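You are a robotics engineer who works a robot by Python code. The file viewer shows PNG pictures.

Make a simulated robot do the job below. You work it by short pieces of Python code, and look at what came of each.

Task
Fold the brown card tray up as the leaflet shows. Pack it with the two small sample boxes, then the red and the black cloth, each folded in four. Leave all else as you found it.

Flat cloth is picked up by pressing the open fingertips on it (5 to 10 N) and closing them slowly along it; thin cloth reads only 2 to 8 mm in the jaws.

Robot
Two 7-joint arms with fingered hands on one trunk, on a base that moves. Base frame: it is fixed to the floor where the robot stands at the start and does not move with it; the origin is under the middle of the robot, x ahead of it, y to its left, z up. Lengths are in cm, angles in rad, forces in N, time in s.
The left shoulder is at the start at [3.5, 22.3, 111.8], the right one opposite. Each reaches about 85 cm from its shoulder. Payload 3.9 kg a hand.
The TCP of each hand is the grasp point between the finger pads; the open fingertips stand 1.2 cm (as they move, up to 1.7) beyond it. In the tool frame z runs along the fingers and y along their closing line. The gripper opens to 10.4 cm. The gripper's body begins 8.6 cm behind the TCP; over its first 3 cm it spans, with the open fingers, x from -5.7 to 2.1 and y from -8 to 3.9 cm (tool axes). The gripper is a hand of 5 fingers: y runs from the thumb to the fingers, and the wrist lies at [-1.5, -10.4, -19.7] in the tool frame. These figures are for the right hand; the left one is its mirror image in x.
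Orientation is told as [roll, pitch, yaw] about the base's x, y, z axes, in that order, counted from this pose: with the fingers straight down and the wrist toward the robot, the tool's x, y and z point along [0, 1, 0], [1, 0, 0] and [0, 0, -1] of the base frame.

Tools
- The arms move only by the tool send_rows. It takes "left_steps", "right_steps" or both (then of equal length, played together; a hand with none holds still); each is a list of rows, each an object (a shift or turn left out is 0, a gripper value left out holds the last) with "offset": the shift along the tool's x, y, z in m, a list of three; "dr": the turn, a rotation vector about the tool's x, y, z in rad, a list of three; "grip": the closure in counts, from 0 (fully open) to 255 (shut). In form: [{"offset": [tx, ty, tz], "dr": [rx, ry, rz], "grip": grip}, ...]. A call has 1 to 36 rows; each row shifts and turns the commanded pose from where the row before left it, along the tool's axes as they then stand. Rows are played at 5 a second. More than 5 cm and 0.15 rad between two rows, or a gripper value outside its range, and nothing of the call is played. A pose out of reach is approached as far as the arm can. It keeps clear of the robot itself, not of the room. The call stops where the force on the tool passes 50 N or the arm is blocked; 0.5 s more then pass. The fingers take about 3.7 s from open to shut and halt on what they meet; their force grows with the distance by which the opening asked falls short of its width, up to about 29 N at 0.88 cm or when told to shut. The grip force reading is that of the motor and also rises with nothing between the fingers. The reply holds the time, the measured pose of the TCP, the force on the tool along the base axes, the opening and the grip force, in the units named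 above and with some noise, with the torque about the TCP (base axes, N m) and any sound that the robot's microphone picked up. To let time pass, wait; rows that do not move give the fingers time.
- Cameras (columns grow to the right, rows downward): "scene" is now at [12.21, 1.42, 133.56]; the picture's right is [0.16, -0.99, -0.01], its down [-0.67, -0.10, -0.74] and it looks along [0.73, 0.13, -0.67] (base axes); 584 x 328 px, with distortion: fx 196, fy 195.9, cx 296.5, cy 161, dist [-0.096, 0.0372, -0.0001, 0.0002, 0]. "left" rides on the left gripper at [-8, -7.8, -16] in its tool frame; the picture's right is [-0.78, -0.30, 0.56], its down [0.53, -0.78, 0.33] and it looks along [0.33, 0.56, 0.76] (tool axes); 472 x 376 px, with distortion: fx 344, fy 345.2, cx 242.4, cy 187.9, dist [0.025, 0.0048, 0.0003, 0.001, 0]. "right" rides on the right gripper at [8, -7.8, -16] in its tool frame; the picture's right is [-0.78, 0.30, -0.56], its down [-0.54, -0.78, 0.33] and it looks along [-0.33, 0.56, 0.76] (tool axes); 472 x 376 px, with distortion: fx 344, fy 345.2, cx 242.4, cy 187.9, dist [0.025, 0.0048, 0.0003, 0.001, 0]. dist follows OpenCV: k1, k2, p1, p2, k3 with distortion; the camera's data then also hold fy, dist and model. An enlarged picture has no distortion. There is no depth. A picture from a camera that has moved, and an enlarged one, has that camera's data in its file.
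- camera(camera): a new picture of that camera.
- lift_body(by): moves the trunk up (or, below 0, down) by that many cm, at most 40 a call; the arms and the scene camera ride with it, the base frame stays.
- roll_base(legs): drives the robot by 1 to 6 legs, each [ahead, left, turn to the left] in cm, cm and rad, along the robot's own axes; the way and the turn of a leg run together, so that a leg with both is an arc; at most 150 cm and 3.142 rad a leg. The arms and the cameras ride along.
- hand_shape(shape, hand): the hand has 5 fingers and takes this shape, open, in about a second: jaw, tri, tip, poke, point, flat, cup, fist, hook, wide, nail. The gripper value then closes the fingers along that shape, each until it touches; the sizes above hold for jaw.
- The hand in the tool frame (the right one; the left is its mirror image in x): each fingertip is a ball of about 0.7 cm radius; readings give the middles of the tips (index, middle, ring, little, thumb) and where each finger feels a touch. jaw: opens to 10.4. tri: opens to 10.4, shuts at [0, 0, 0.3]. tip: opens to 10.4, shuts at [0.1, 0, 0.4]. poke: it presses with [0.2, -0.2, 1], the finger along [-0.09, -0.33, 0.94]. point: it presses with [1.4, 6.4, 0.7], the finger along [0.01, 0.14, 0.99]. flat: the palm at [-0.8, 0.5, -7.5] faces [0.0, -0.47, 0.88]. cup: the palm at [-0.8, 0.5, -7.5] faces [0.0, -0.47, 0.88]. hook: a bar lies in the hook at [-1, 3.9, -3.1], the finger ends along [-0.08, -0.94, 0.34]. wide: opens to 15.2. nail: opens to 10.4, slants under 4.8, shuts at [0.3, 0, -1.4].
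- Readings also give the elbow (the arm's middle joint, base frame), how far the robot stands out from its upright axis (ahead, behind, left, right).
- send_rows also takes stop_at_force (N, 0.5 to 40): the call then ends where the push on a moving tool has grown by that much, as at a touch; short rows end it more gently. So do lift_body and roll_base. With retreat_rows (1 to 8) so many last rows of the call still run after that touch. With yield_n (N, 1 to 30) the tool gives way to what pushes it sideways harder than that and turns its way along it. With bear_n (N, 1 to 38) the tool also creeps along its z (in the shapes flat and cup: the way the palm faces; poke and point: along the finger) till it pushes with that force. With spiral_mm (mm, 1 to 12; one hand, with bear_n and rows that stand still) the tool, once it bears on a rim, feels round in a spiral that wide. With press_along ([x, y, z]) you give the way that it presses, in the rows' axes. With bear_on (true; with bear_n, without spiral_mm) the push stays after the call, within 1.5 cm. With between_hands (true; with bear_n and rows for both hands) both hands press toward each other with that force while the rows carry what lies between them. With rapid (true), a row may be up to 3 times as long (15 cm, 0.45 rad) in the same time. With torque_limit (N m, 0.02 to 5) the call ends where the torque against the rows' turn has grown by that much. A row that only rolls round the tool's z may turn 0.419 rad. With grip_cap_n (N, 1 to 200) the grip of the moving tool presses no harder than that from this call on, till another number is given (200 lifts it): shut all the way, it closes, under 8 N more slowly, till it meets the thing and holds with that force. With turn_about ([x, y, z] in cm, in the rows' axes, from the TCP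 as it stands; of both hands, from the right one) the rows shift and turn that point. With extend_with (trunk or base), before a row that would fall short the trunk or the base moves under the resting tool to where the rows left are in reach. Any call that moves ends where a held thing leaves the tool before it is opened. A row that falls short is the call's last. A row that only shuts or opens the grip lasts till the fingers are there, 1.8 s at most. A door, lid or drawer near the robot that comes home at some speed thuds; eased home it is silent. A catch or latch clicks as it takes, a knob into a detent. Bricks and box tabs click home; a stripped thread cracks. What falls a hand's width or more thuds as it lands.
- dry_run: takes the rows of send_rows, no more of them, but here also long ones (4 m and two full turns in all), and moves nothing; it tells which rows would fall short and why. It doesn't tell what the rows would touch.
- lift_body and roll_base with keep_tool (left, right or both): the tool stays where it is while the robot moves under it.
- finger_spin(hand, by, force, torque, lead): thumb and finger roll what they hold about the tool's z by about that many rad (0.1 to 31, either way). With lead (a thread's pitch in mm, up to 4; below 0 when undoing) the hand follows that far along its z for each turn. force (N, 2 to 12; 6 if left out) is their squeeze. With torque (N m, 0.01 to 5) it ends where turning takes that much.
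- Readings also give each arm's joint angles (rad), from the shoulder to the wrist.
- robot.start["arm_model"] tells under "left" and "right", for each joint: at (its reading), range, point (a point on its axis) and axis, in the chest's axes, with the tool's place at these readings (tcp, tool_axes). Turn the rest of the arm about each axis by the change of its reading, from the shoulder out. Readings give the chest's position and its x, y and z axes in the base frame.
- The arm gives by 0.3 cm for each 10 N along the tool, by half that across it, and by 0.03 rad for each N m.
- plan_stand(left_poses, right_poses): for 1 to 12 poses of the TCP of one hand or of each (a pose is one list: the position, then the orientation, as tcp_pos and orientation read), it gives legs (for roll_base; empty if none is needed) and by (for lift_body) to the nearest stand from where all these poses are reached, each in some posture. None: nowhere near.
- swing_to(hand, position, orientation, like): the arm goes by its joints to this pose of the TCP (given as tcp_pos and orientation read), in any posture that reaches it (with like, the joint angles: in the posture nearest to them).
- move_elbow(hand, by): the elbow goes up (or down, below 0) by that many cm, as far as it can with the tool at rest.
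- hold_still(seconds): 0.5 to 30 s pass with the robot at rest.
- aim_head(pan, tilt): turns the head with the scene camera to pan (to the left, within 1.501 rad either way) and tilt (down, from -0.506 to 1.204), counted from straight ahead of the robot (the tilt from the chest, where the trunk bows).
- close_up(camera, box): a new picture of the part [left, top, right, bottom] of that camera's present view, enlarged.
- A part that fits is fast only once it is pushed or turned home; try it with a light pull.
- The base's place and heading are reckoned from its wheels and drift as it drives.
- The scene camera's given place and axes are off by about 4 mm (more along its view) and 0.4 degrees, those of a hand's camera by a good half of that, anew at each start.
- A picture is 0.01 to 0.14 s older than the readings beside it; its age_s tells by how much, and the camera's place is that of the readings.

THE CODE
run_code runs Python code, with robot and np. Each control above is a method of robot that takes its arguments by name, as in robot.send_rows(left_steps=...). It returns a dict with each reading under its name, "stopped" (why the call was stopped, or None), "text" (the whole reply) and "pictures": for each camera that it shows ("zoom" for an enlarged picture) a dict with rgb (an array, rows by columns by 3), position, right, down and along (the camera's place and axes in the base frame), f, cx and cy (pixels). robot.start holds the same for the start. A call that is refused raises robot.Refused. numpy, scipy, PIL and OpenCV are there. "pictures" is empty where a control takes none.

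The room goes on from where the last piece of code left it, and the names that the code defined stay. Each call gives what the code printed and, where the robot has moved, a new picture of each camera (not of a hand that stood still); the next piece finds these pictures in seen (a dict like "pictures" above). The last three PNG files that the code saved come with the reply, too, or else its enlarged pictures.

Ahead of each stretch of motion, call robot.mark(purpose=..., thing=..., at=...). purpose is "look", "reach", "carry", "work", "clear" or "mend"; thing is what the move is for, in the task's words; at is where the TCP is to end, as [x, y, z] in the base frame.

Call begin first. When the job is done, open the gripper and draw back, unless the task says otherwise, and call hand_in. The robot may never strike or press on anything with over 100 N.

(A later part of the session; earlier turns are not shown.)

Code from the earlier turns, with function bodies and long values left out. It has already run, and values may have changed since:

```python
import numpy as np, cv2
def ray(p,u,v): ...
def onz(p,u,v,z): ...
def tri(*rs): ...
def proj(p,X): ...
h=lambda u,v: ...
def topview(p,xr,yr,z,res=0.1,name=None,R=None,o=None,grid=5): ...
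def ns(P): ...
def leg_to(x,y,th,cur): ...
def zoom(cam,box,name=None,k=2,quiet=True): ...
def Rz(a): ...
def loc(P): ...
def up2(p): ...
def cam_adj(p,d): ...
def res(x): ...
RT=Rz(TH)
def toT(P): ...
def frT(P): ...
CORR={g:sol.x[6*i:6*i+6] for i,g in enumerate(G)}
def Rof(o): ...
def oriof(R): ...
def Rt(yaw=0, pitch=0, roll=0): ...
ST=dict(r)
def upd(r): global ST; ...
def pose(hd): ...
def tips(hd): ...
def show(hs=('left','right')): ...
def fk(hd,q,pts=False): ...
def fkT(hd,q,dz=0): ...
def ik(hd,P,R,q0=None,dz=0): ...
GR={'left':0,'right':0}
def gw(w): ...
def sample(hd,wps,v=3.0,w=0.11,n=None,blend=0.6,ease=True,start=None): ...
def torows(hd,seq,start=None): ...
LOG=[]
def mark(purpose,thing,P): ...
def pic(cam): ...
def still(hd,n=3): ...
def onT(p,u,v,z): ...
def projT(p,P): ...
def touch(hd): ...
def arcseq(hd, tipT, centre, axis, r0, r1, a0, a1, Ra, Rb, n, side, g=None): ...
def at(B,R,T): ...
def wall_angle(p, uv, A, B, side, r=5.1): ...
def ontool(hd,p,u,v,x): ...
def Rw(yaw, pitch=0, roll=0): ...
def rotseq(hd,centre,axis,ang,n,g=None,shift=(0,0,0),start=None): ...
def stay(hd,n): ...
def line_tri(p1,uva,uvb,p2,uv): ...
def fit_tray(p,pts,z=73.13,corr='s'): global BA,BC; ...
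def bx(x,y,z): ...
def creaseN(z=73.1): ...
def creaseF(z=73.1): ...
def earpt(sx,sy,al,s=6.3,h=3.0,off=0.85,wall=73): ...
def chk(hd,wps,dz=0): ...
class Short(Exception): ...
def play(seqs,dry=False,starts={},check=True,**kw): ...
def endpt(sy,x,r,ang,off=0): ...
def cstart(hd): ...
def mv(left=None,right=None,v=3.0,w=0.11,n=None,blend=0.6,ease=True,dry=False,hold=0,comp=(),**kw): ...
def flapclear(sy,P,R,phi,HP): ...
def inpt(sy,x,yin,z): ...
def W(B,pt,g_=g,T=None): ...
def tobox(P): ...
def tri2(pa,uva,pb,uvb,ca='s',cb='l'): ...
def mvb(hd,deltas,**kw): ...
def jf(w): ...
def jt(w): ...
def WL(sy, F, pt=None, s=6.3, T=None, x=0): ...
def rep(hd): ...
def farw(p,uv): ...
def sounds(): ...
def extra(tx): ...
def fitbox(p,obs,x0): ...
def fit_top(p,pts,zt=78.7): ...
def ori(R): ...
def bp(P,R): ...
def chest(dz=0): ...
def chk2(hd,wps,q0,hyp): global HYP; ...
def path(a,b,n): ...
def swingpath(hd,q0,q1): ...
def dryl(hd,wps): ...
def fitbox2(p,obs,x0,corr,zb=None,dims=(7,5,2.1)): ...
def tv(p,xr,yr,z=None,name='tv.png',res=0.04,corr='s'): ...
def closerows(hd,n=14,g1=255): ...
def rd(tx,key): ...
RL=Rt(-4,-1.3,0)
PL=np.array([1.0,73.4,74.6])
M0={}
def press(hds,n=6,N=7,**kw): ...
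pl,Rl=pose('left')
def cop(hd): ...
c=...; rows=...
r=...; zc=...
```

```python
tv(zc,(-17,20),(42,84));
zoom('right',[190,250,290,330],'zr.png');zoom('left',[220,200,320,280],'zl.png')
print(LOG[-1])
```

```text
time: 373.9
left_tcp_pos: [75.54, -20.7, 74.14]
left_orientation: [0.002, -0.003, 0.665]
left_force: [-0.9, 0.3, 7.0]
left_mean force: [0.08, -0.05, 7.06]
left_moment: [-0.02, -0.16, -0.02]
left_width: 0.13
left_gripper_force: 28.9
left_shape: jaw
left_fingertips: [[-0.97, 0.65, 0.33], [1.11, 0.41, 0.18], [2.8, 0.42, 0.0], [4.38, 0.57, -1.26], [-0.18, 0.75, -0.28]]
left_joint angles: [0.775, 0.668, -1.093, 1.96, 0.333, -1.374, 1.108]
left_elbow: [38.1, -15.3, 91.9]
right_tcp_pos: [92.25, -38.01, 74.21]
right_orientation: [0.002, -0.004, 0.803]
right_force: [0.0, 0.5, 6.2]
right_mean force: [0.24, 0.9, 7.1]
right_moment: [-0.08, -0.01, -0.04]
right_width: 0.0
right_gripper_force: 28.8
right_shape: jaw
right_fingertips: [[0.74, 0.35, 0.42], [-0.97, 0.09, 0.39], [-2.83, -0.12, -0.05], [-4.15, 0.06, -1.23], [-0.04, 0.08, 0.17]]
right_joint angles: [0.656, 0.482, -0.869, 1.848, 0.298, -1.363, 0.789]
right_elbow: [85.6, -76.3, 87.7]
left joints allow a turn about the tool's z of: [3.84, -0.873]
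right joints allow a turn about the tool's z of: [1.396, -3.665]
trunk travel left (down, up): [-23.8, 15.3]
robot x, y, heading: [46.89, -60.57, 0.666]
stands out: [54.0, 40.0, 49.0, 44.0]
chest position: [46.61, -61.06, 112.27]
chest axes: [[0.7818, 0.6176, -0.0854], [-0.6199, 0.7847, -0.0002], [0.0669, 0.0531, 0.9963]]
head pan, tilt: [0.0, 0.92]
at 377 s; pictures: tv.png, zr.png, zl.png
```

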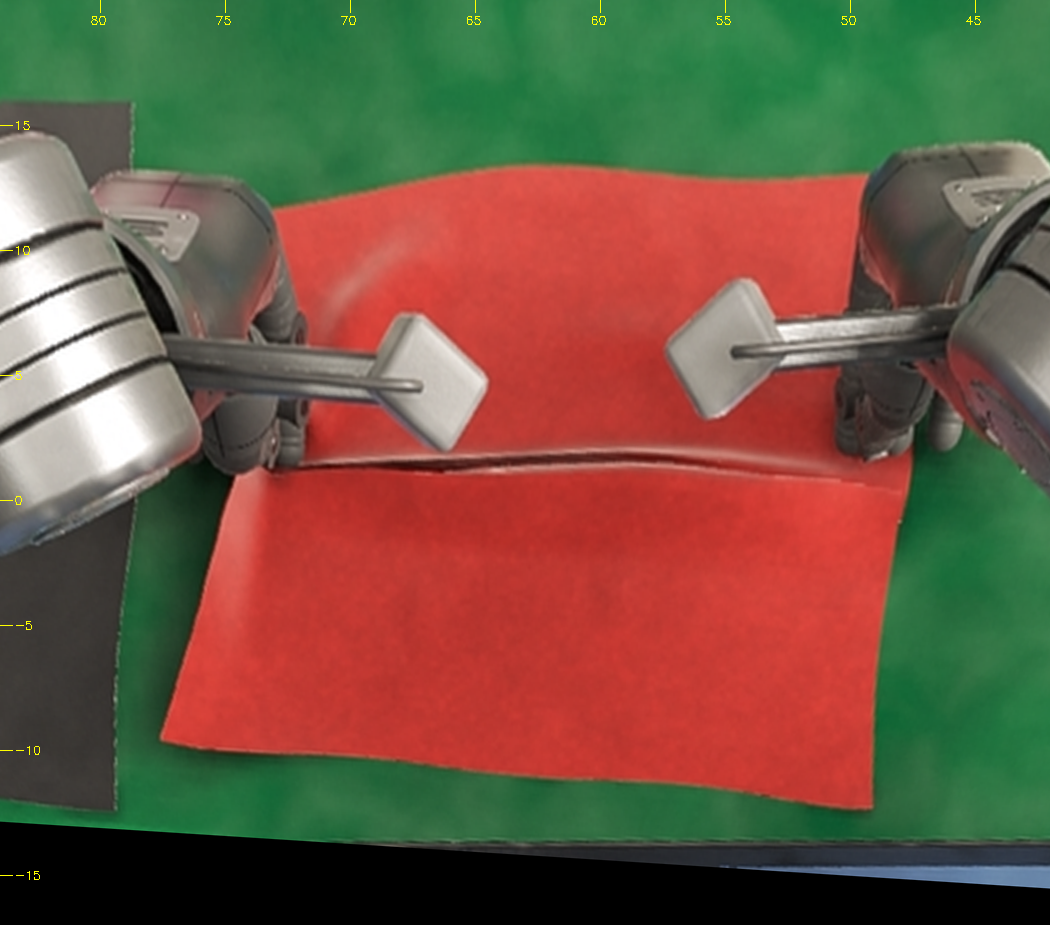

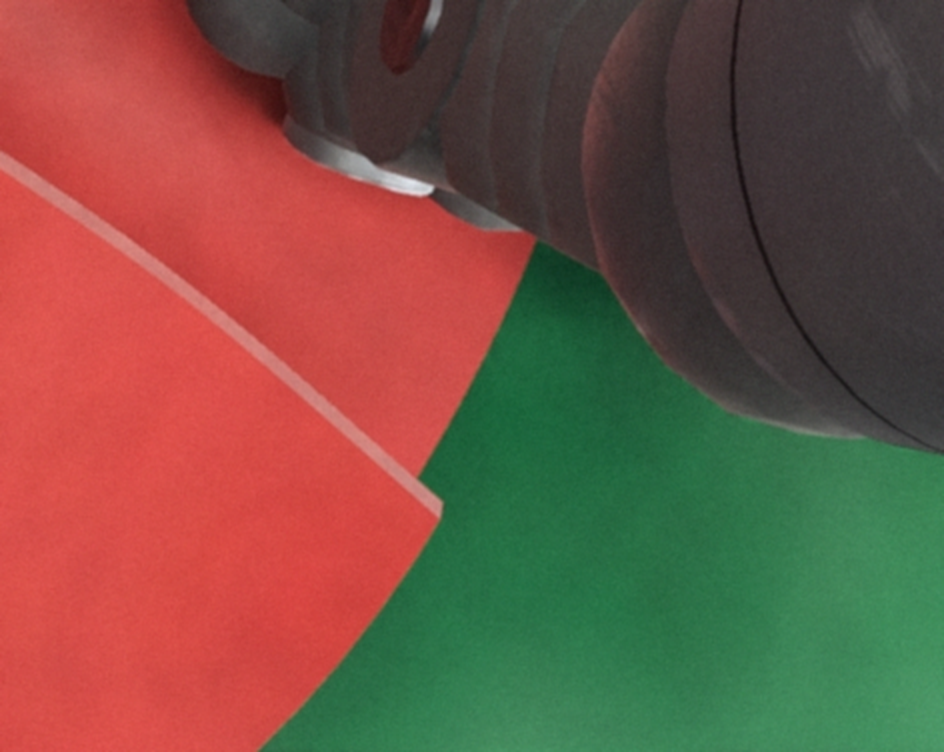

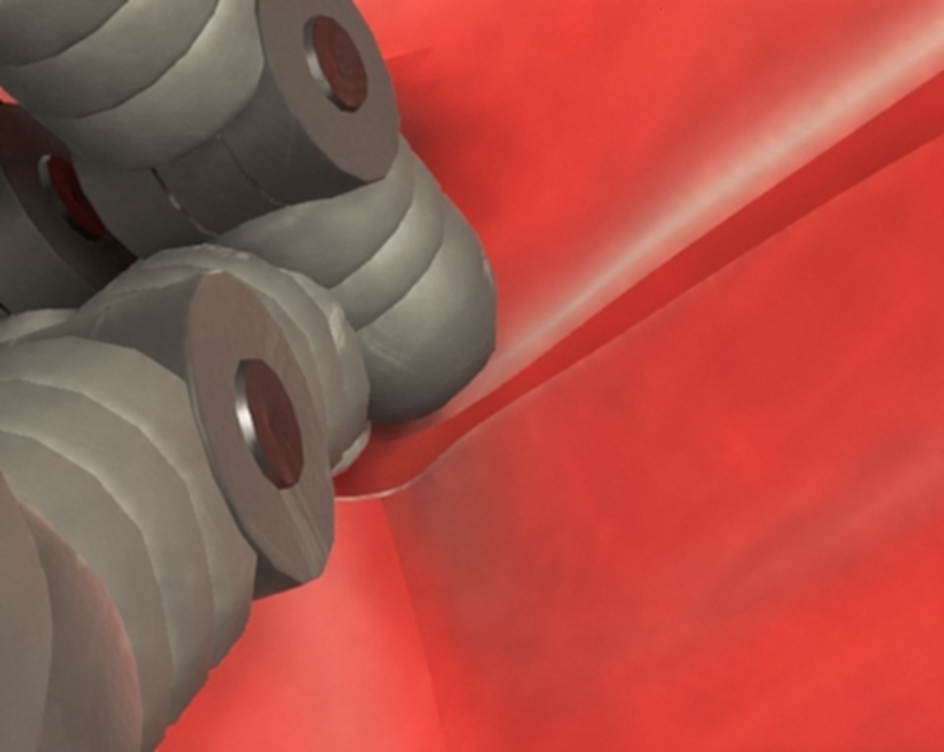

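```python
pl,Rl=pose('left');pr_,Rr=pose('right')
mark('work','red cloth',pr_+[0,0,3])
mv(left=[(pl+[0,0,3],Rl,255)],right=[(pr_+[0,0,3],Rr,255)],v=0.7,comp=['left','right'],grip_cap_n=10);show()
zc=zoom('scene',[220,112,360,200],'zc.png');zr=zoom('right',[60,120,340,344],'zr.png');zl=zoom('left',[140,120,420,344],'zl.png')
```

```text
t 379.5 stopped None
left [ 1.02 73.53 77.12] ypr [-3.8  0.2  0.3] F [-0.02  0.42 -0.4 ] w 0.0 gf 9.6 q [ 0.82  0.68 -1.06  2.01  0.39 -1.45  1.09]
right [ 2.03 49.43 77.2 ] ypr [4.2 0.  0. ] F [0.48 0.24 0.5 ] w 0.0 gf 3.2 q [ 0.7   0.48 -0.84  1.9   0.34 -1.45  0.78]
at 380 s; pictures: scene, right, left, zc.png, zr.png, zl.png
```

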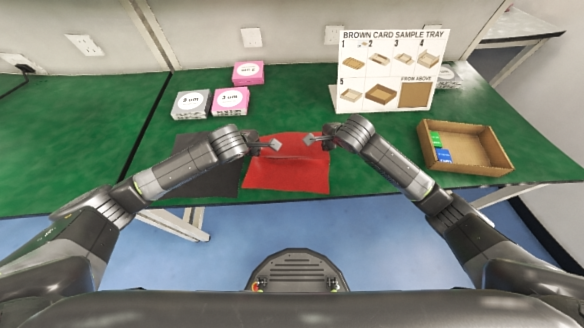

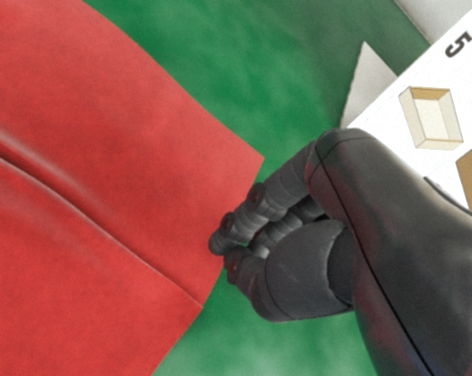

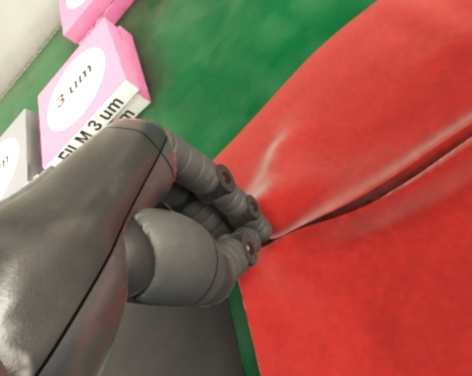

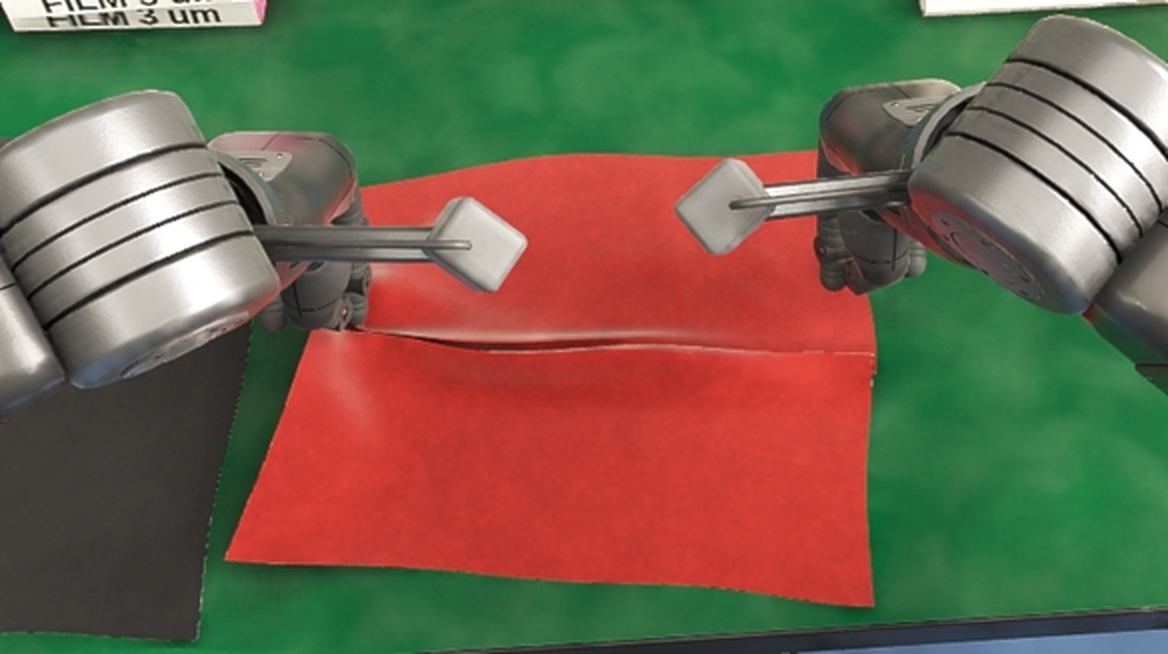

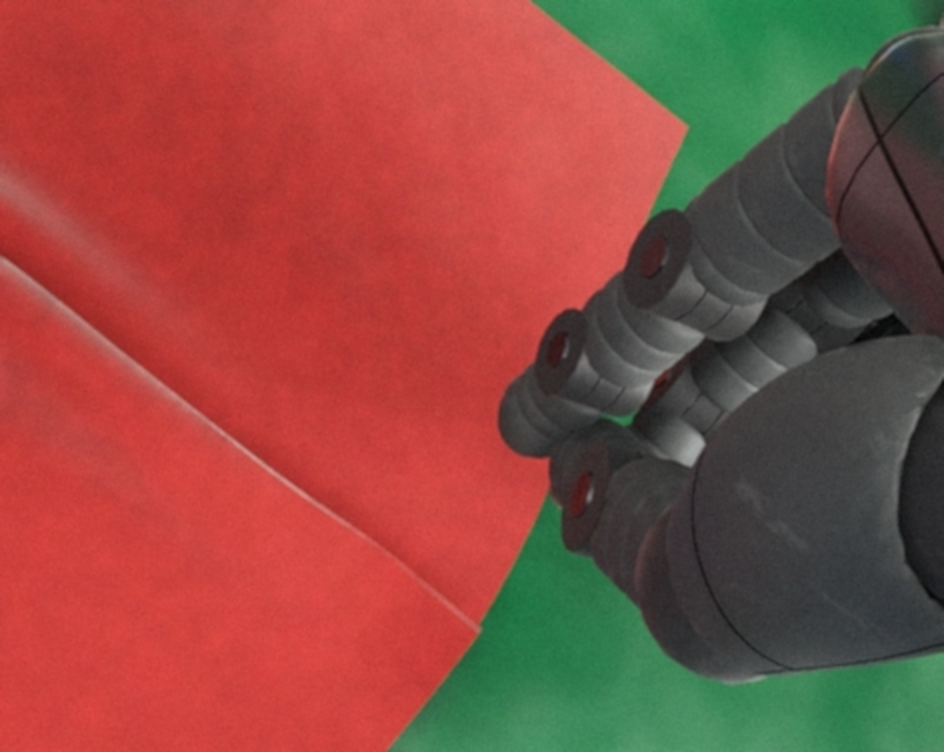

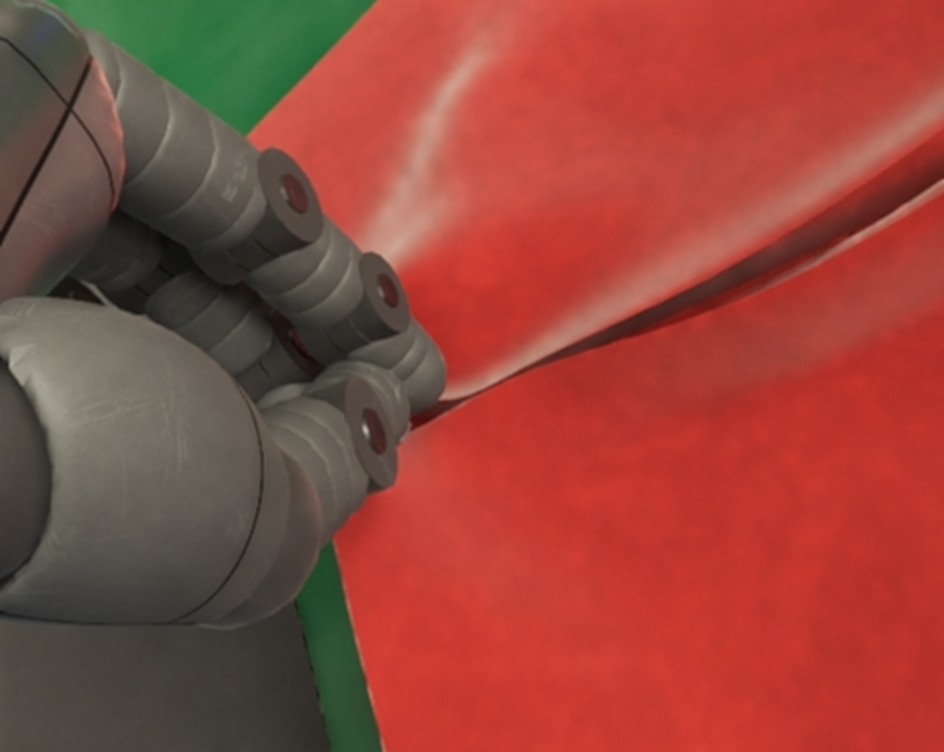

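```python
z1=zoom('scene',[240,138,290,166],'z1.png');z2=zoom('scene',[295,138,345,166],'z2.png');zoom('left',[215,195,295,259],'zl.png');print(ST['left_fingertips'],ST['right_fingertips'])
```

```text
[[-0.81, 1.11, 0.5], [1.07, 0.39, 0.3], [2.77, 0.17, 0.0], [4.32, 0.32, -1.24], [-0.12, 0.67, -0.14]] [[0.9, 0.41, 0.46], [-1.27, 0.36, 0.48], [-2.81, 0.29, 0.05], [-4.2, 0.46, -1.2], [-0.16, -0.2, -0.07]]
at 380 s; pictures: z1.png, z2.png, zl.png
```

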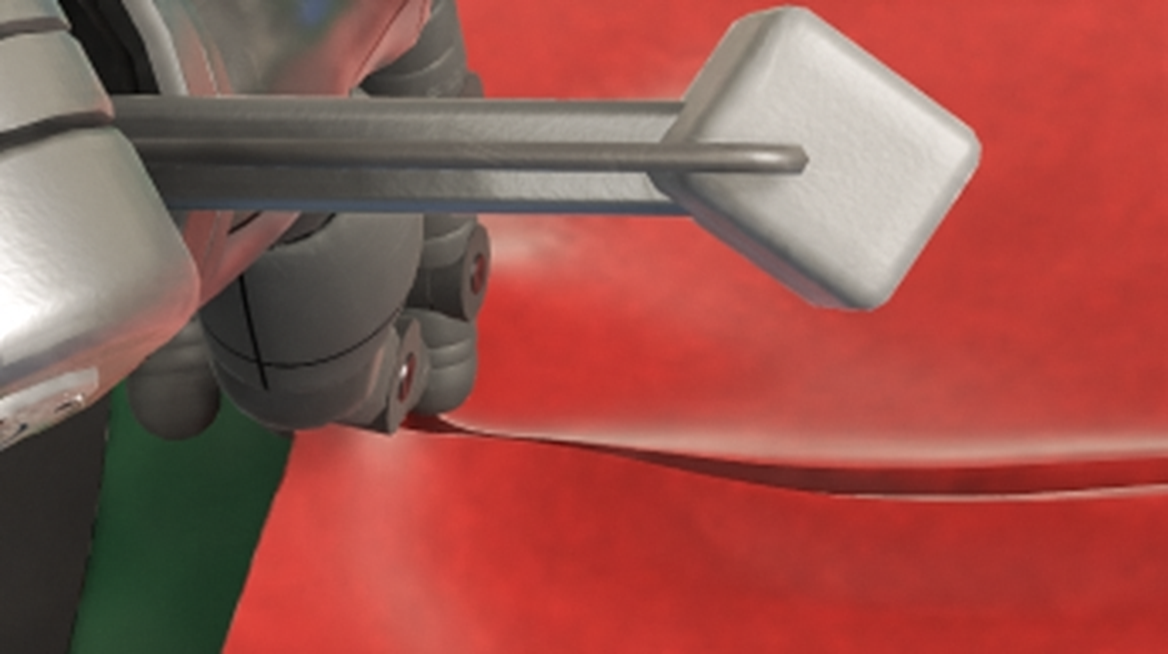

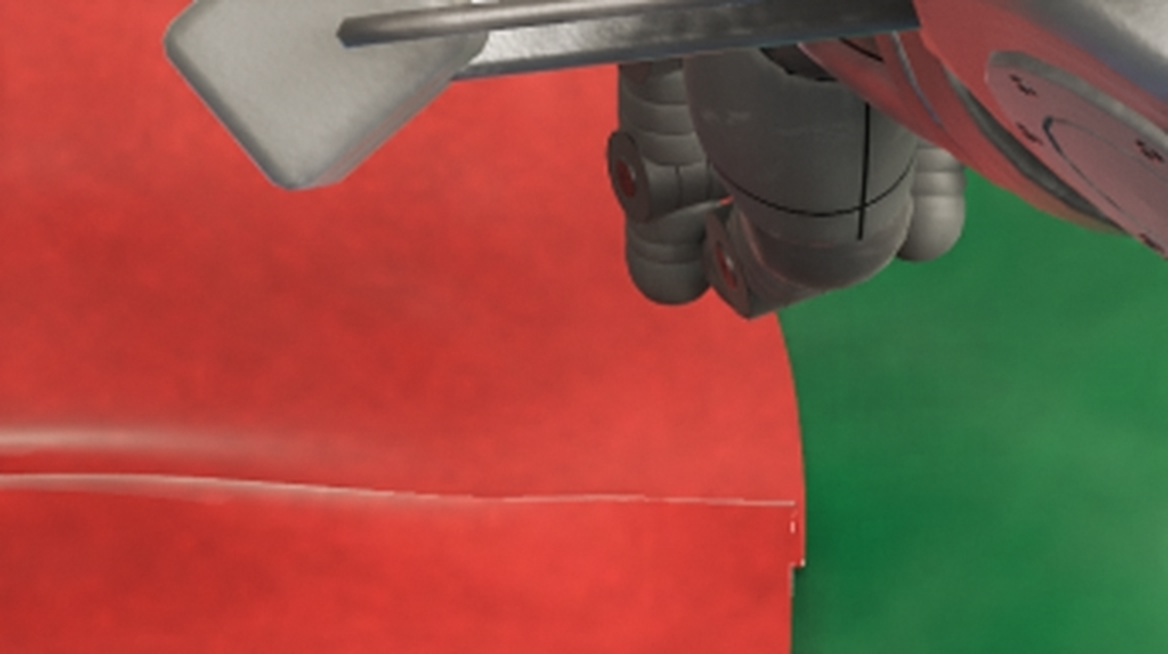

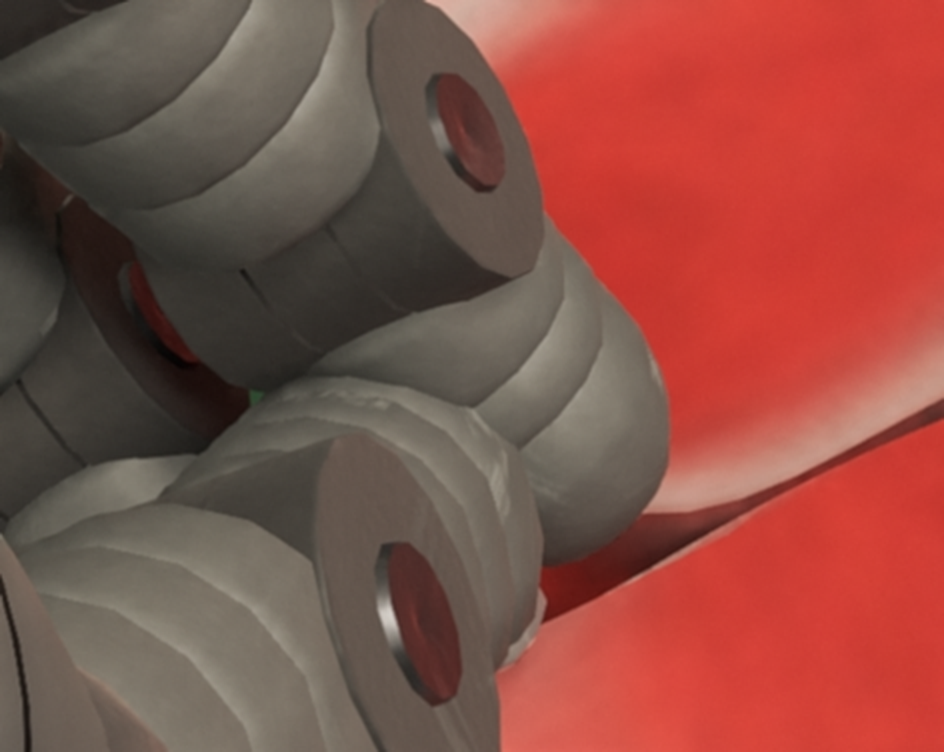

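```python
def tri2T(pa,ca,ua,pb,cb,ub):
    x,e=tri(ray(cam_adj(pa,CORR[ca]),*ua),ray(cam_adj(pb,CORR[cb]),*ub));return toT(x).round(2),round(e[0],2)
print('crest end',tri2T(z2,'s',(795,503),zr,'r',(481,630)))
p2=cam_adj(z2,CORR['s']);print(onT(p2,803,565,73.0),onT(p2,795,503,73.0))
pc=cam_adj(zc,CORR['s']);print('NL',onT(pc,225,561,73.02),'NR',onT(pc,874,606,73.02),'FR',onT(cam_adj(zr,CORR['r']),688,127,73.15))
tv(zc,(-17,20),(42,84));tv(pic('right'),(-8,16),(43,70),z=73.2,name='tr.png',res=0.03,corr='r');tv(pic('left'),(-12,16),(52,80),z=73.2,name='tl.png',res=0.03,corr='l');
```

```text
crest end (array([-0.42, 48.39, 74.01]), 0.03)
[-0.92 48.22 73.  ] [ 0.19 48.17 73.  ]
NL [-8.8  78.52 73.02] NR [-12.76  50.09  73.02] FR [13.02 48.38 73.15]
at 380 s; pictures: tv.png, tr.png, tl.png
```

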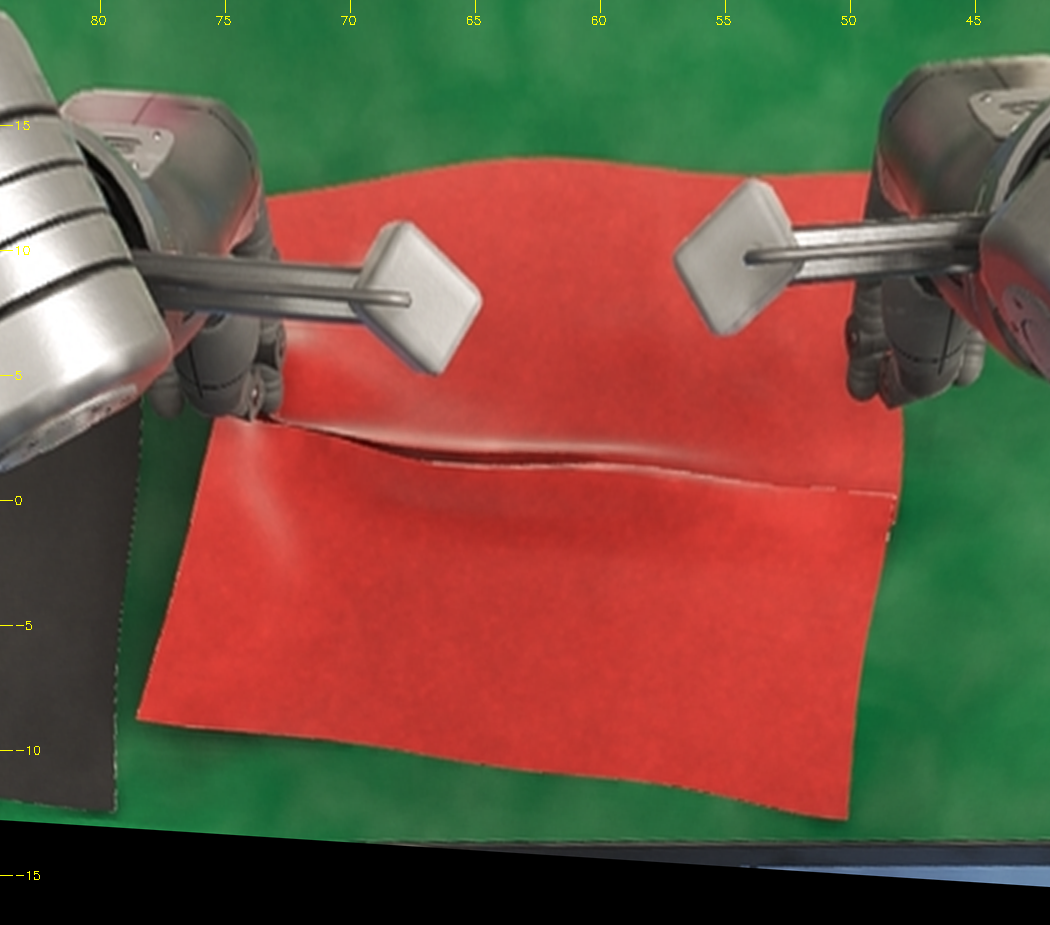

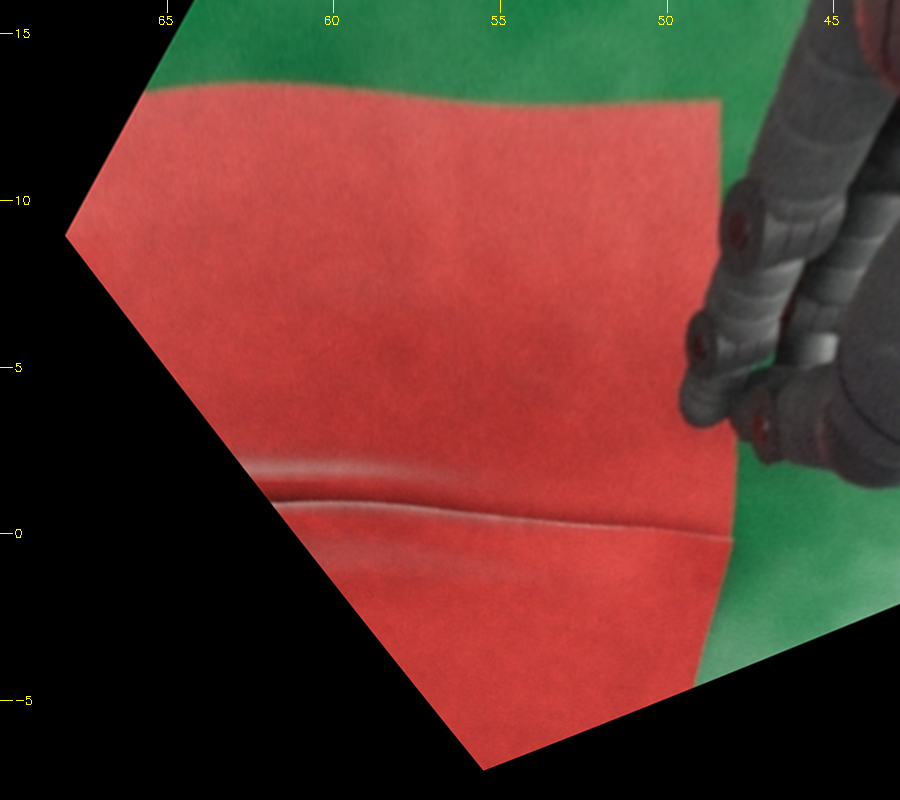

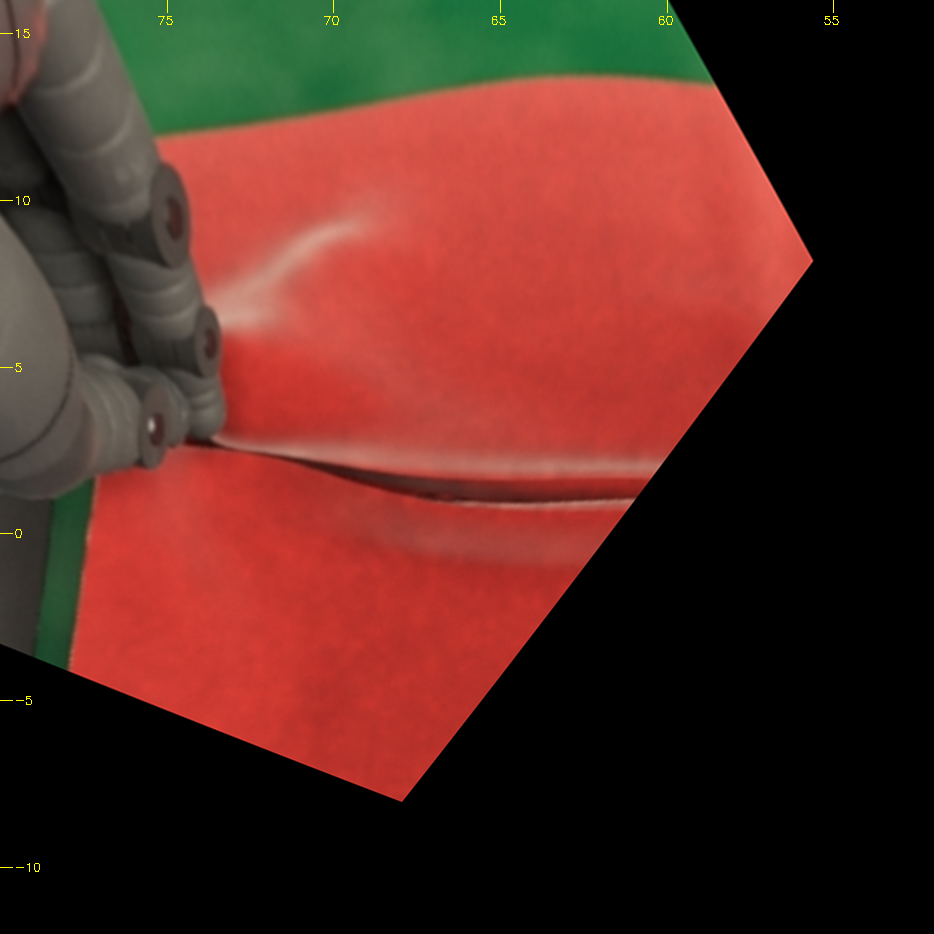

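```python
pr_,Rr=pose('right');PR=np.array([-0.1,50.5,75.3]);RR=Rt(4,0,0)
mark('mend','red cloth',PR)
mv(right=[(PR+[0.6,-0.3,1.5],RR,gw(2.8)),(PR,RR,None)],v=0.9,blend=0.4)
M0['right']=(np.array(ST['right_force'])@RT,np.array(ST['right_moment'])@RT)
press(['right'],n=7);show();print(ST['right_fingertips'])
zoom('right',[130,170,330,330],'zr0.png')
r=upd(robot.send_rows(right_steps=closerows('right',7),bear_n=7,grip_cap_n=200));LOG.append(r['text']);GR['right']=255
show();print(ST['right_fingertips'])
zc=zoom('scene',[220,112,360,200],'zc.png');zoom('right',[130,170,330,330],'zr.png')
```

```text
right F [-0.5 -0.7  7.5] centre of push (tool x,y) [-0.2 -2. ]
t 383.6 stopped None
left [ 0.95 73.53 77.12] ypr [-3.8  0.1  0.3] F [-0.09  0.35 -0.4 ] w 0.0 gf 9.9 q [ 0.81  0.68 -1.06  2.01  0.39 -1.45  1.09]
right [-0.13 50.49 74.24] ypr [4.2 0.  0.1] F [-0.26 -0.44  8.  ] w 2.88 gf 0.0 q [ 0.62  0.48 -0.88  1.92  0.26 -1.41  0.82]
[[0.71, 2.14, 0.45], [-0.89, 2.07, 0.38], [-2.81, 2.2, 0.01], [-4.21, 2.45, -1.21], [-0.02, -2.21, 0.28]]
t 386.8 stopped None
left [ 0.97 73.53 77.14] ypr [-3.8  0.1  0.3] F [ 0.13  0.15 -0.1 ] w 0.0 gf 9.6 q [ 0.81  0.68 -1.06  2.01  0.39 -1.45  1.09]
right [-0.05 50.51 74.15] ypr [ 4.2 -0.3  0.2] F [ 0.71 -0.1   7.8 ] w 0.62 gf 28.4 q [ 0.62  0.48 -0.88  1.92  0.26 -1.4   0.82]
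[[0.64, 1.02, 0.38], [-1.06, 0.86, 0.27], [-2.73, 0.62, -0.01], [-4.25, 0.85, -1.24], [0.02, 0.16, -0.09]]
at 387 s; pictures: scene, right, zr0.png, zc.png, zr.png
```

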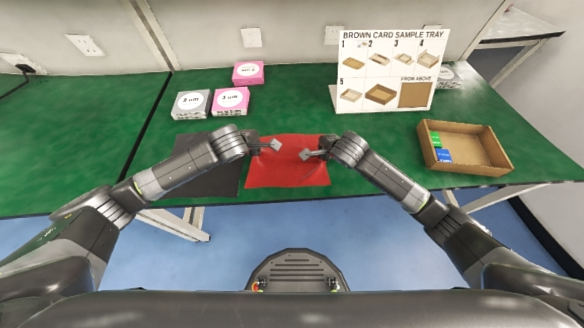

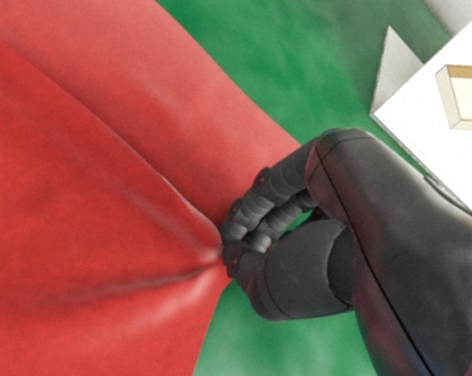

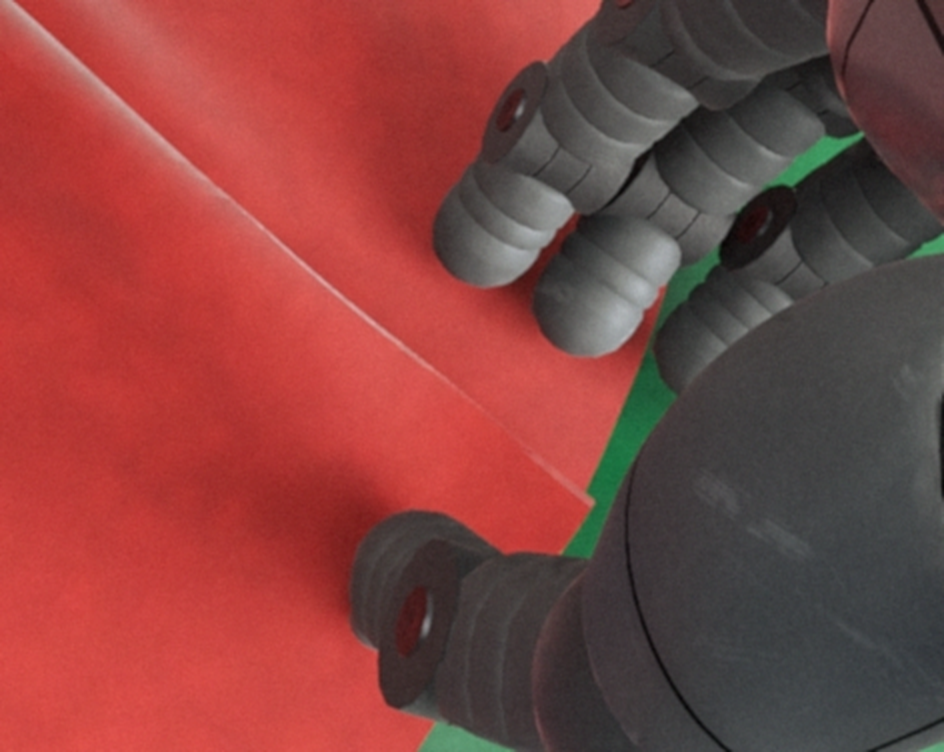

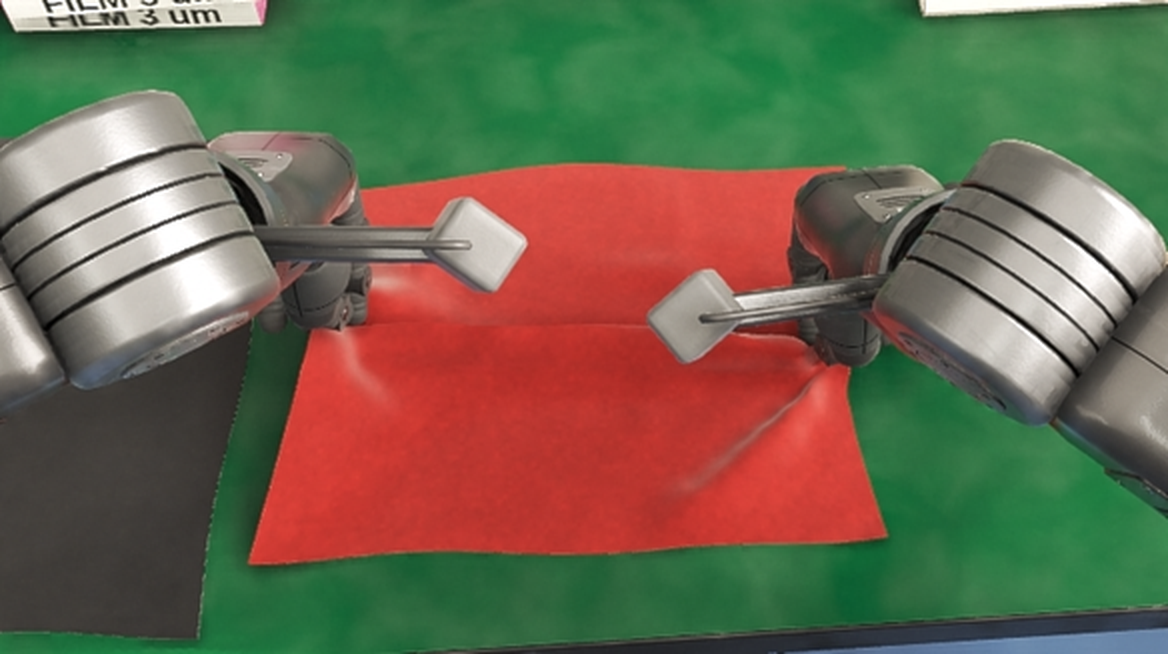

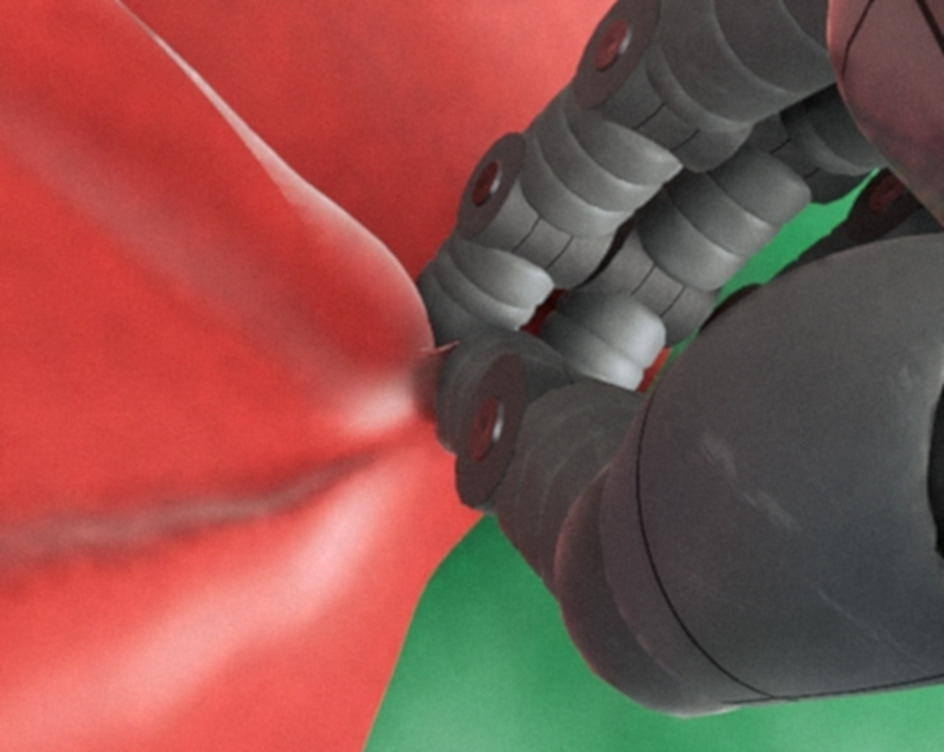

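```python
pl,Rl=pose('left');pr_,Rr=pose('right')
mark('work','red cloth',[6,50.3,90])
mv(left=[([1.2,73.7,79],Rl,255),([2.5,73.8,84],Rl,255),([6,73.8,90],Rl,255)],right=[([0.6,50.3,78.5],Rr,255),([2.5,50.2,84],Rr,255),([6,50.2,90],Rr,255)],v=1.1,comp=['right']);show()
print(ST['left_fingertips'],ST['right_fingertips'])
zc=zoom('scene',[210,100,370,190],'zc.png')
```

```text
t 391.2 stopped None
left [ 6.08 73.71 90.11] ypr [-4.   0.2  0.1] F [-0.29 -2.42 -0.3 ] w 0.0 gf 10.2 q [ 1.09  0.62 -0.92  1.95  0.66 -1.65  0.95]
right [ 6.07 50.3  90.06] ypr [4.2 0.  0. ] F [0.4 3.  0.3] w 0.0 gf 29.2 q [ 0.98  0.37 -0.74  1.85  0.5  -1.71  0.7 ]
[[-0.81, 1.11, 0.5], [1.07, 0.39, 0.3], [2.77, 0.17, 0.0], [4.32, 0.32, -1.24], [-0.12, 0.67, -0.14]] [[1.0, -0.21, 0.05], [-1.02, 1.52, 0.73], [-2.81, 0.22, -0.05], [-4.26, 0.31, -1.15], [-0.08, 1.13, -0.43]]
at 391 s; pictures: scene, right, left, zc.png
```

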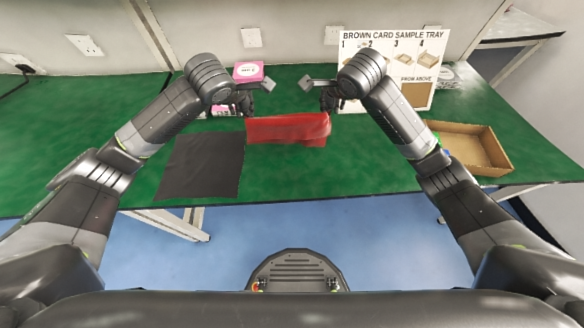

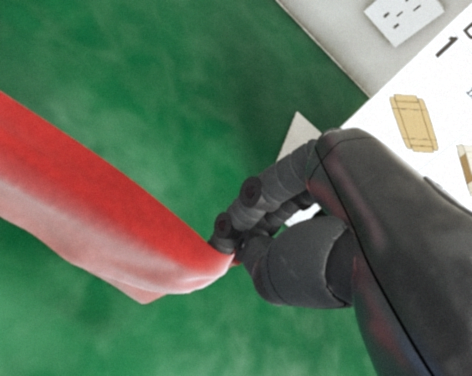

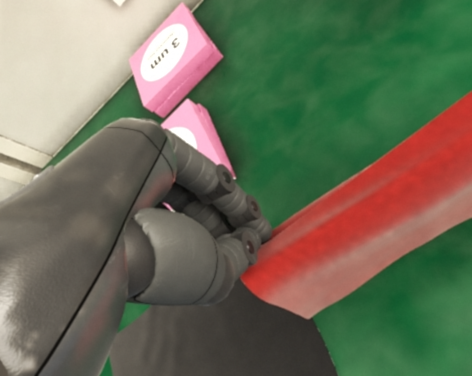

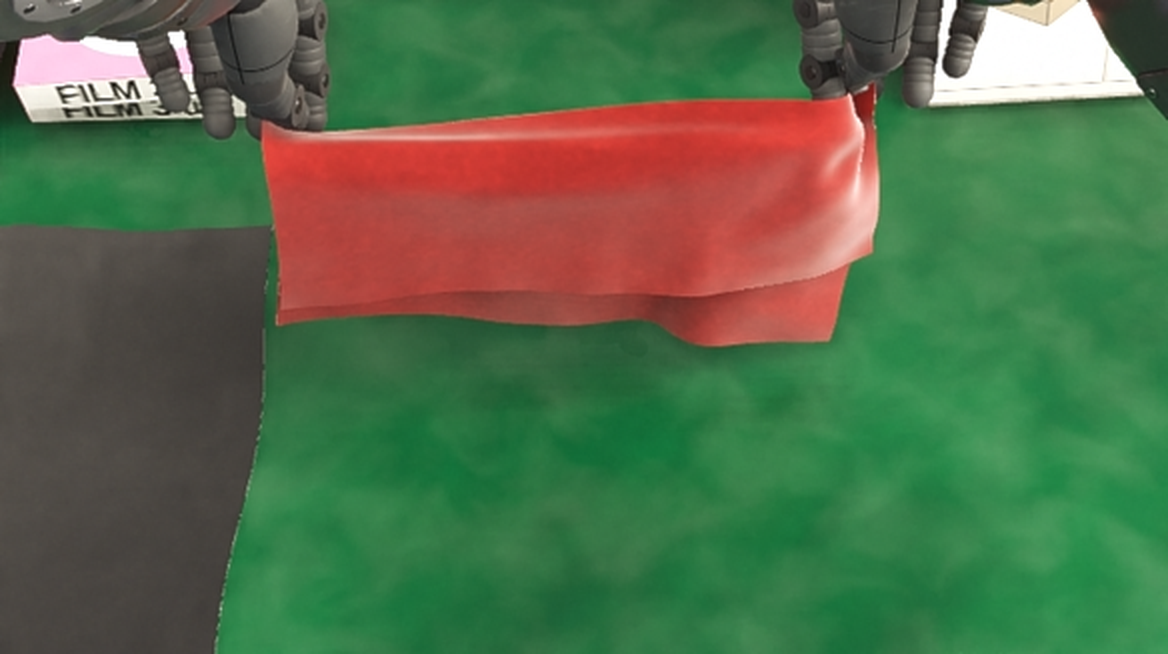

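```python
def onX(p,u,v,X):
    o,d=ray(p,u,v);o=toT(o);d=d@RT;return o+d*(X-o[0])/d[0]
pc=cam_adj(zc,CORR['s'])
for n,uv in dict(topL=(262,122),NL=(277,311),FL=(276,325),NR=(873,252),FR=(830,342),Nmid=(560,292),Fmid=(560,324),topmid=(560,112),topR=(850,98)).items(): print(n,onX(pc,*uv,6.3).round(1))
zr=zoom('right',[60,190,280,340],'zr.png');zl=zoom('left',[200,190,400,340],'zl.png');z2=zoom('scene',[295,102,355,150],'z2.png')
```

```text
topL [ 6.3 74.7 90.2]
NL [ 6.3 76.8 77.7]
FL [ 6.3 77.1 76.6]
NR [ 6.3 47.8 79.9]
FR [ 6.3 49.1 72.7]
Nmid [ 6.3 63.  78. ]
Fmid [ 6.3 63.1 75.4]
topmid [ 6.3 62.4 89.9]
topR [ 6.3 50.3 89.9]
at 392 s; pictures: zr.png, zl.png, z2.png
```

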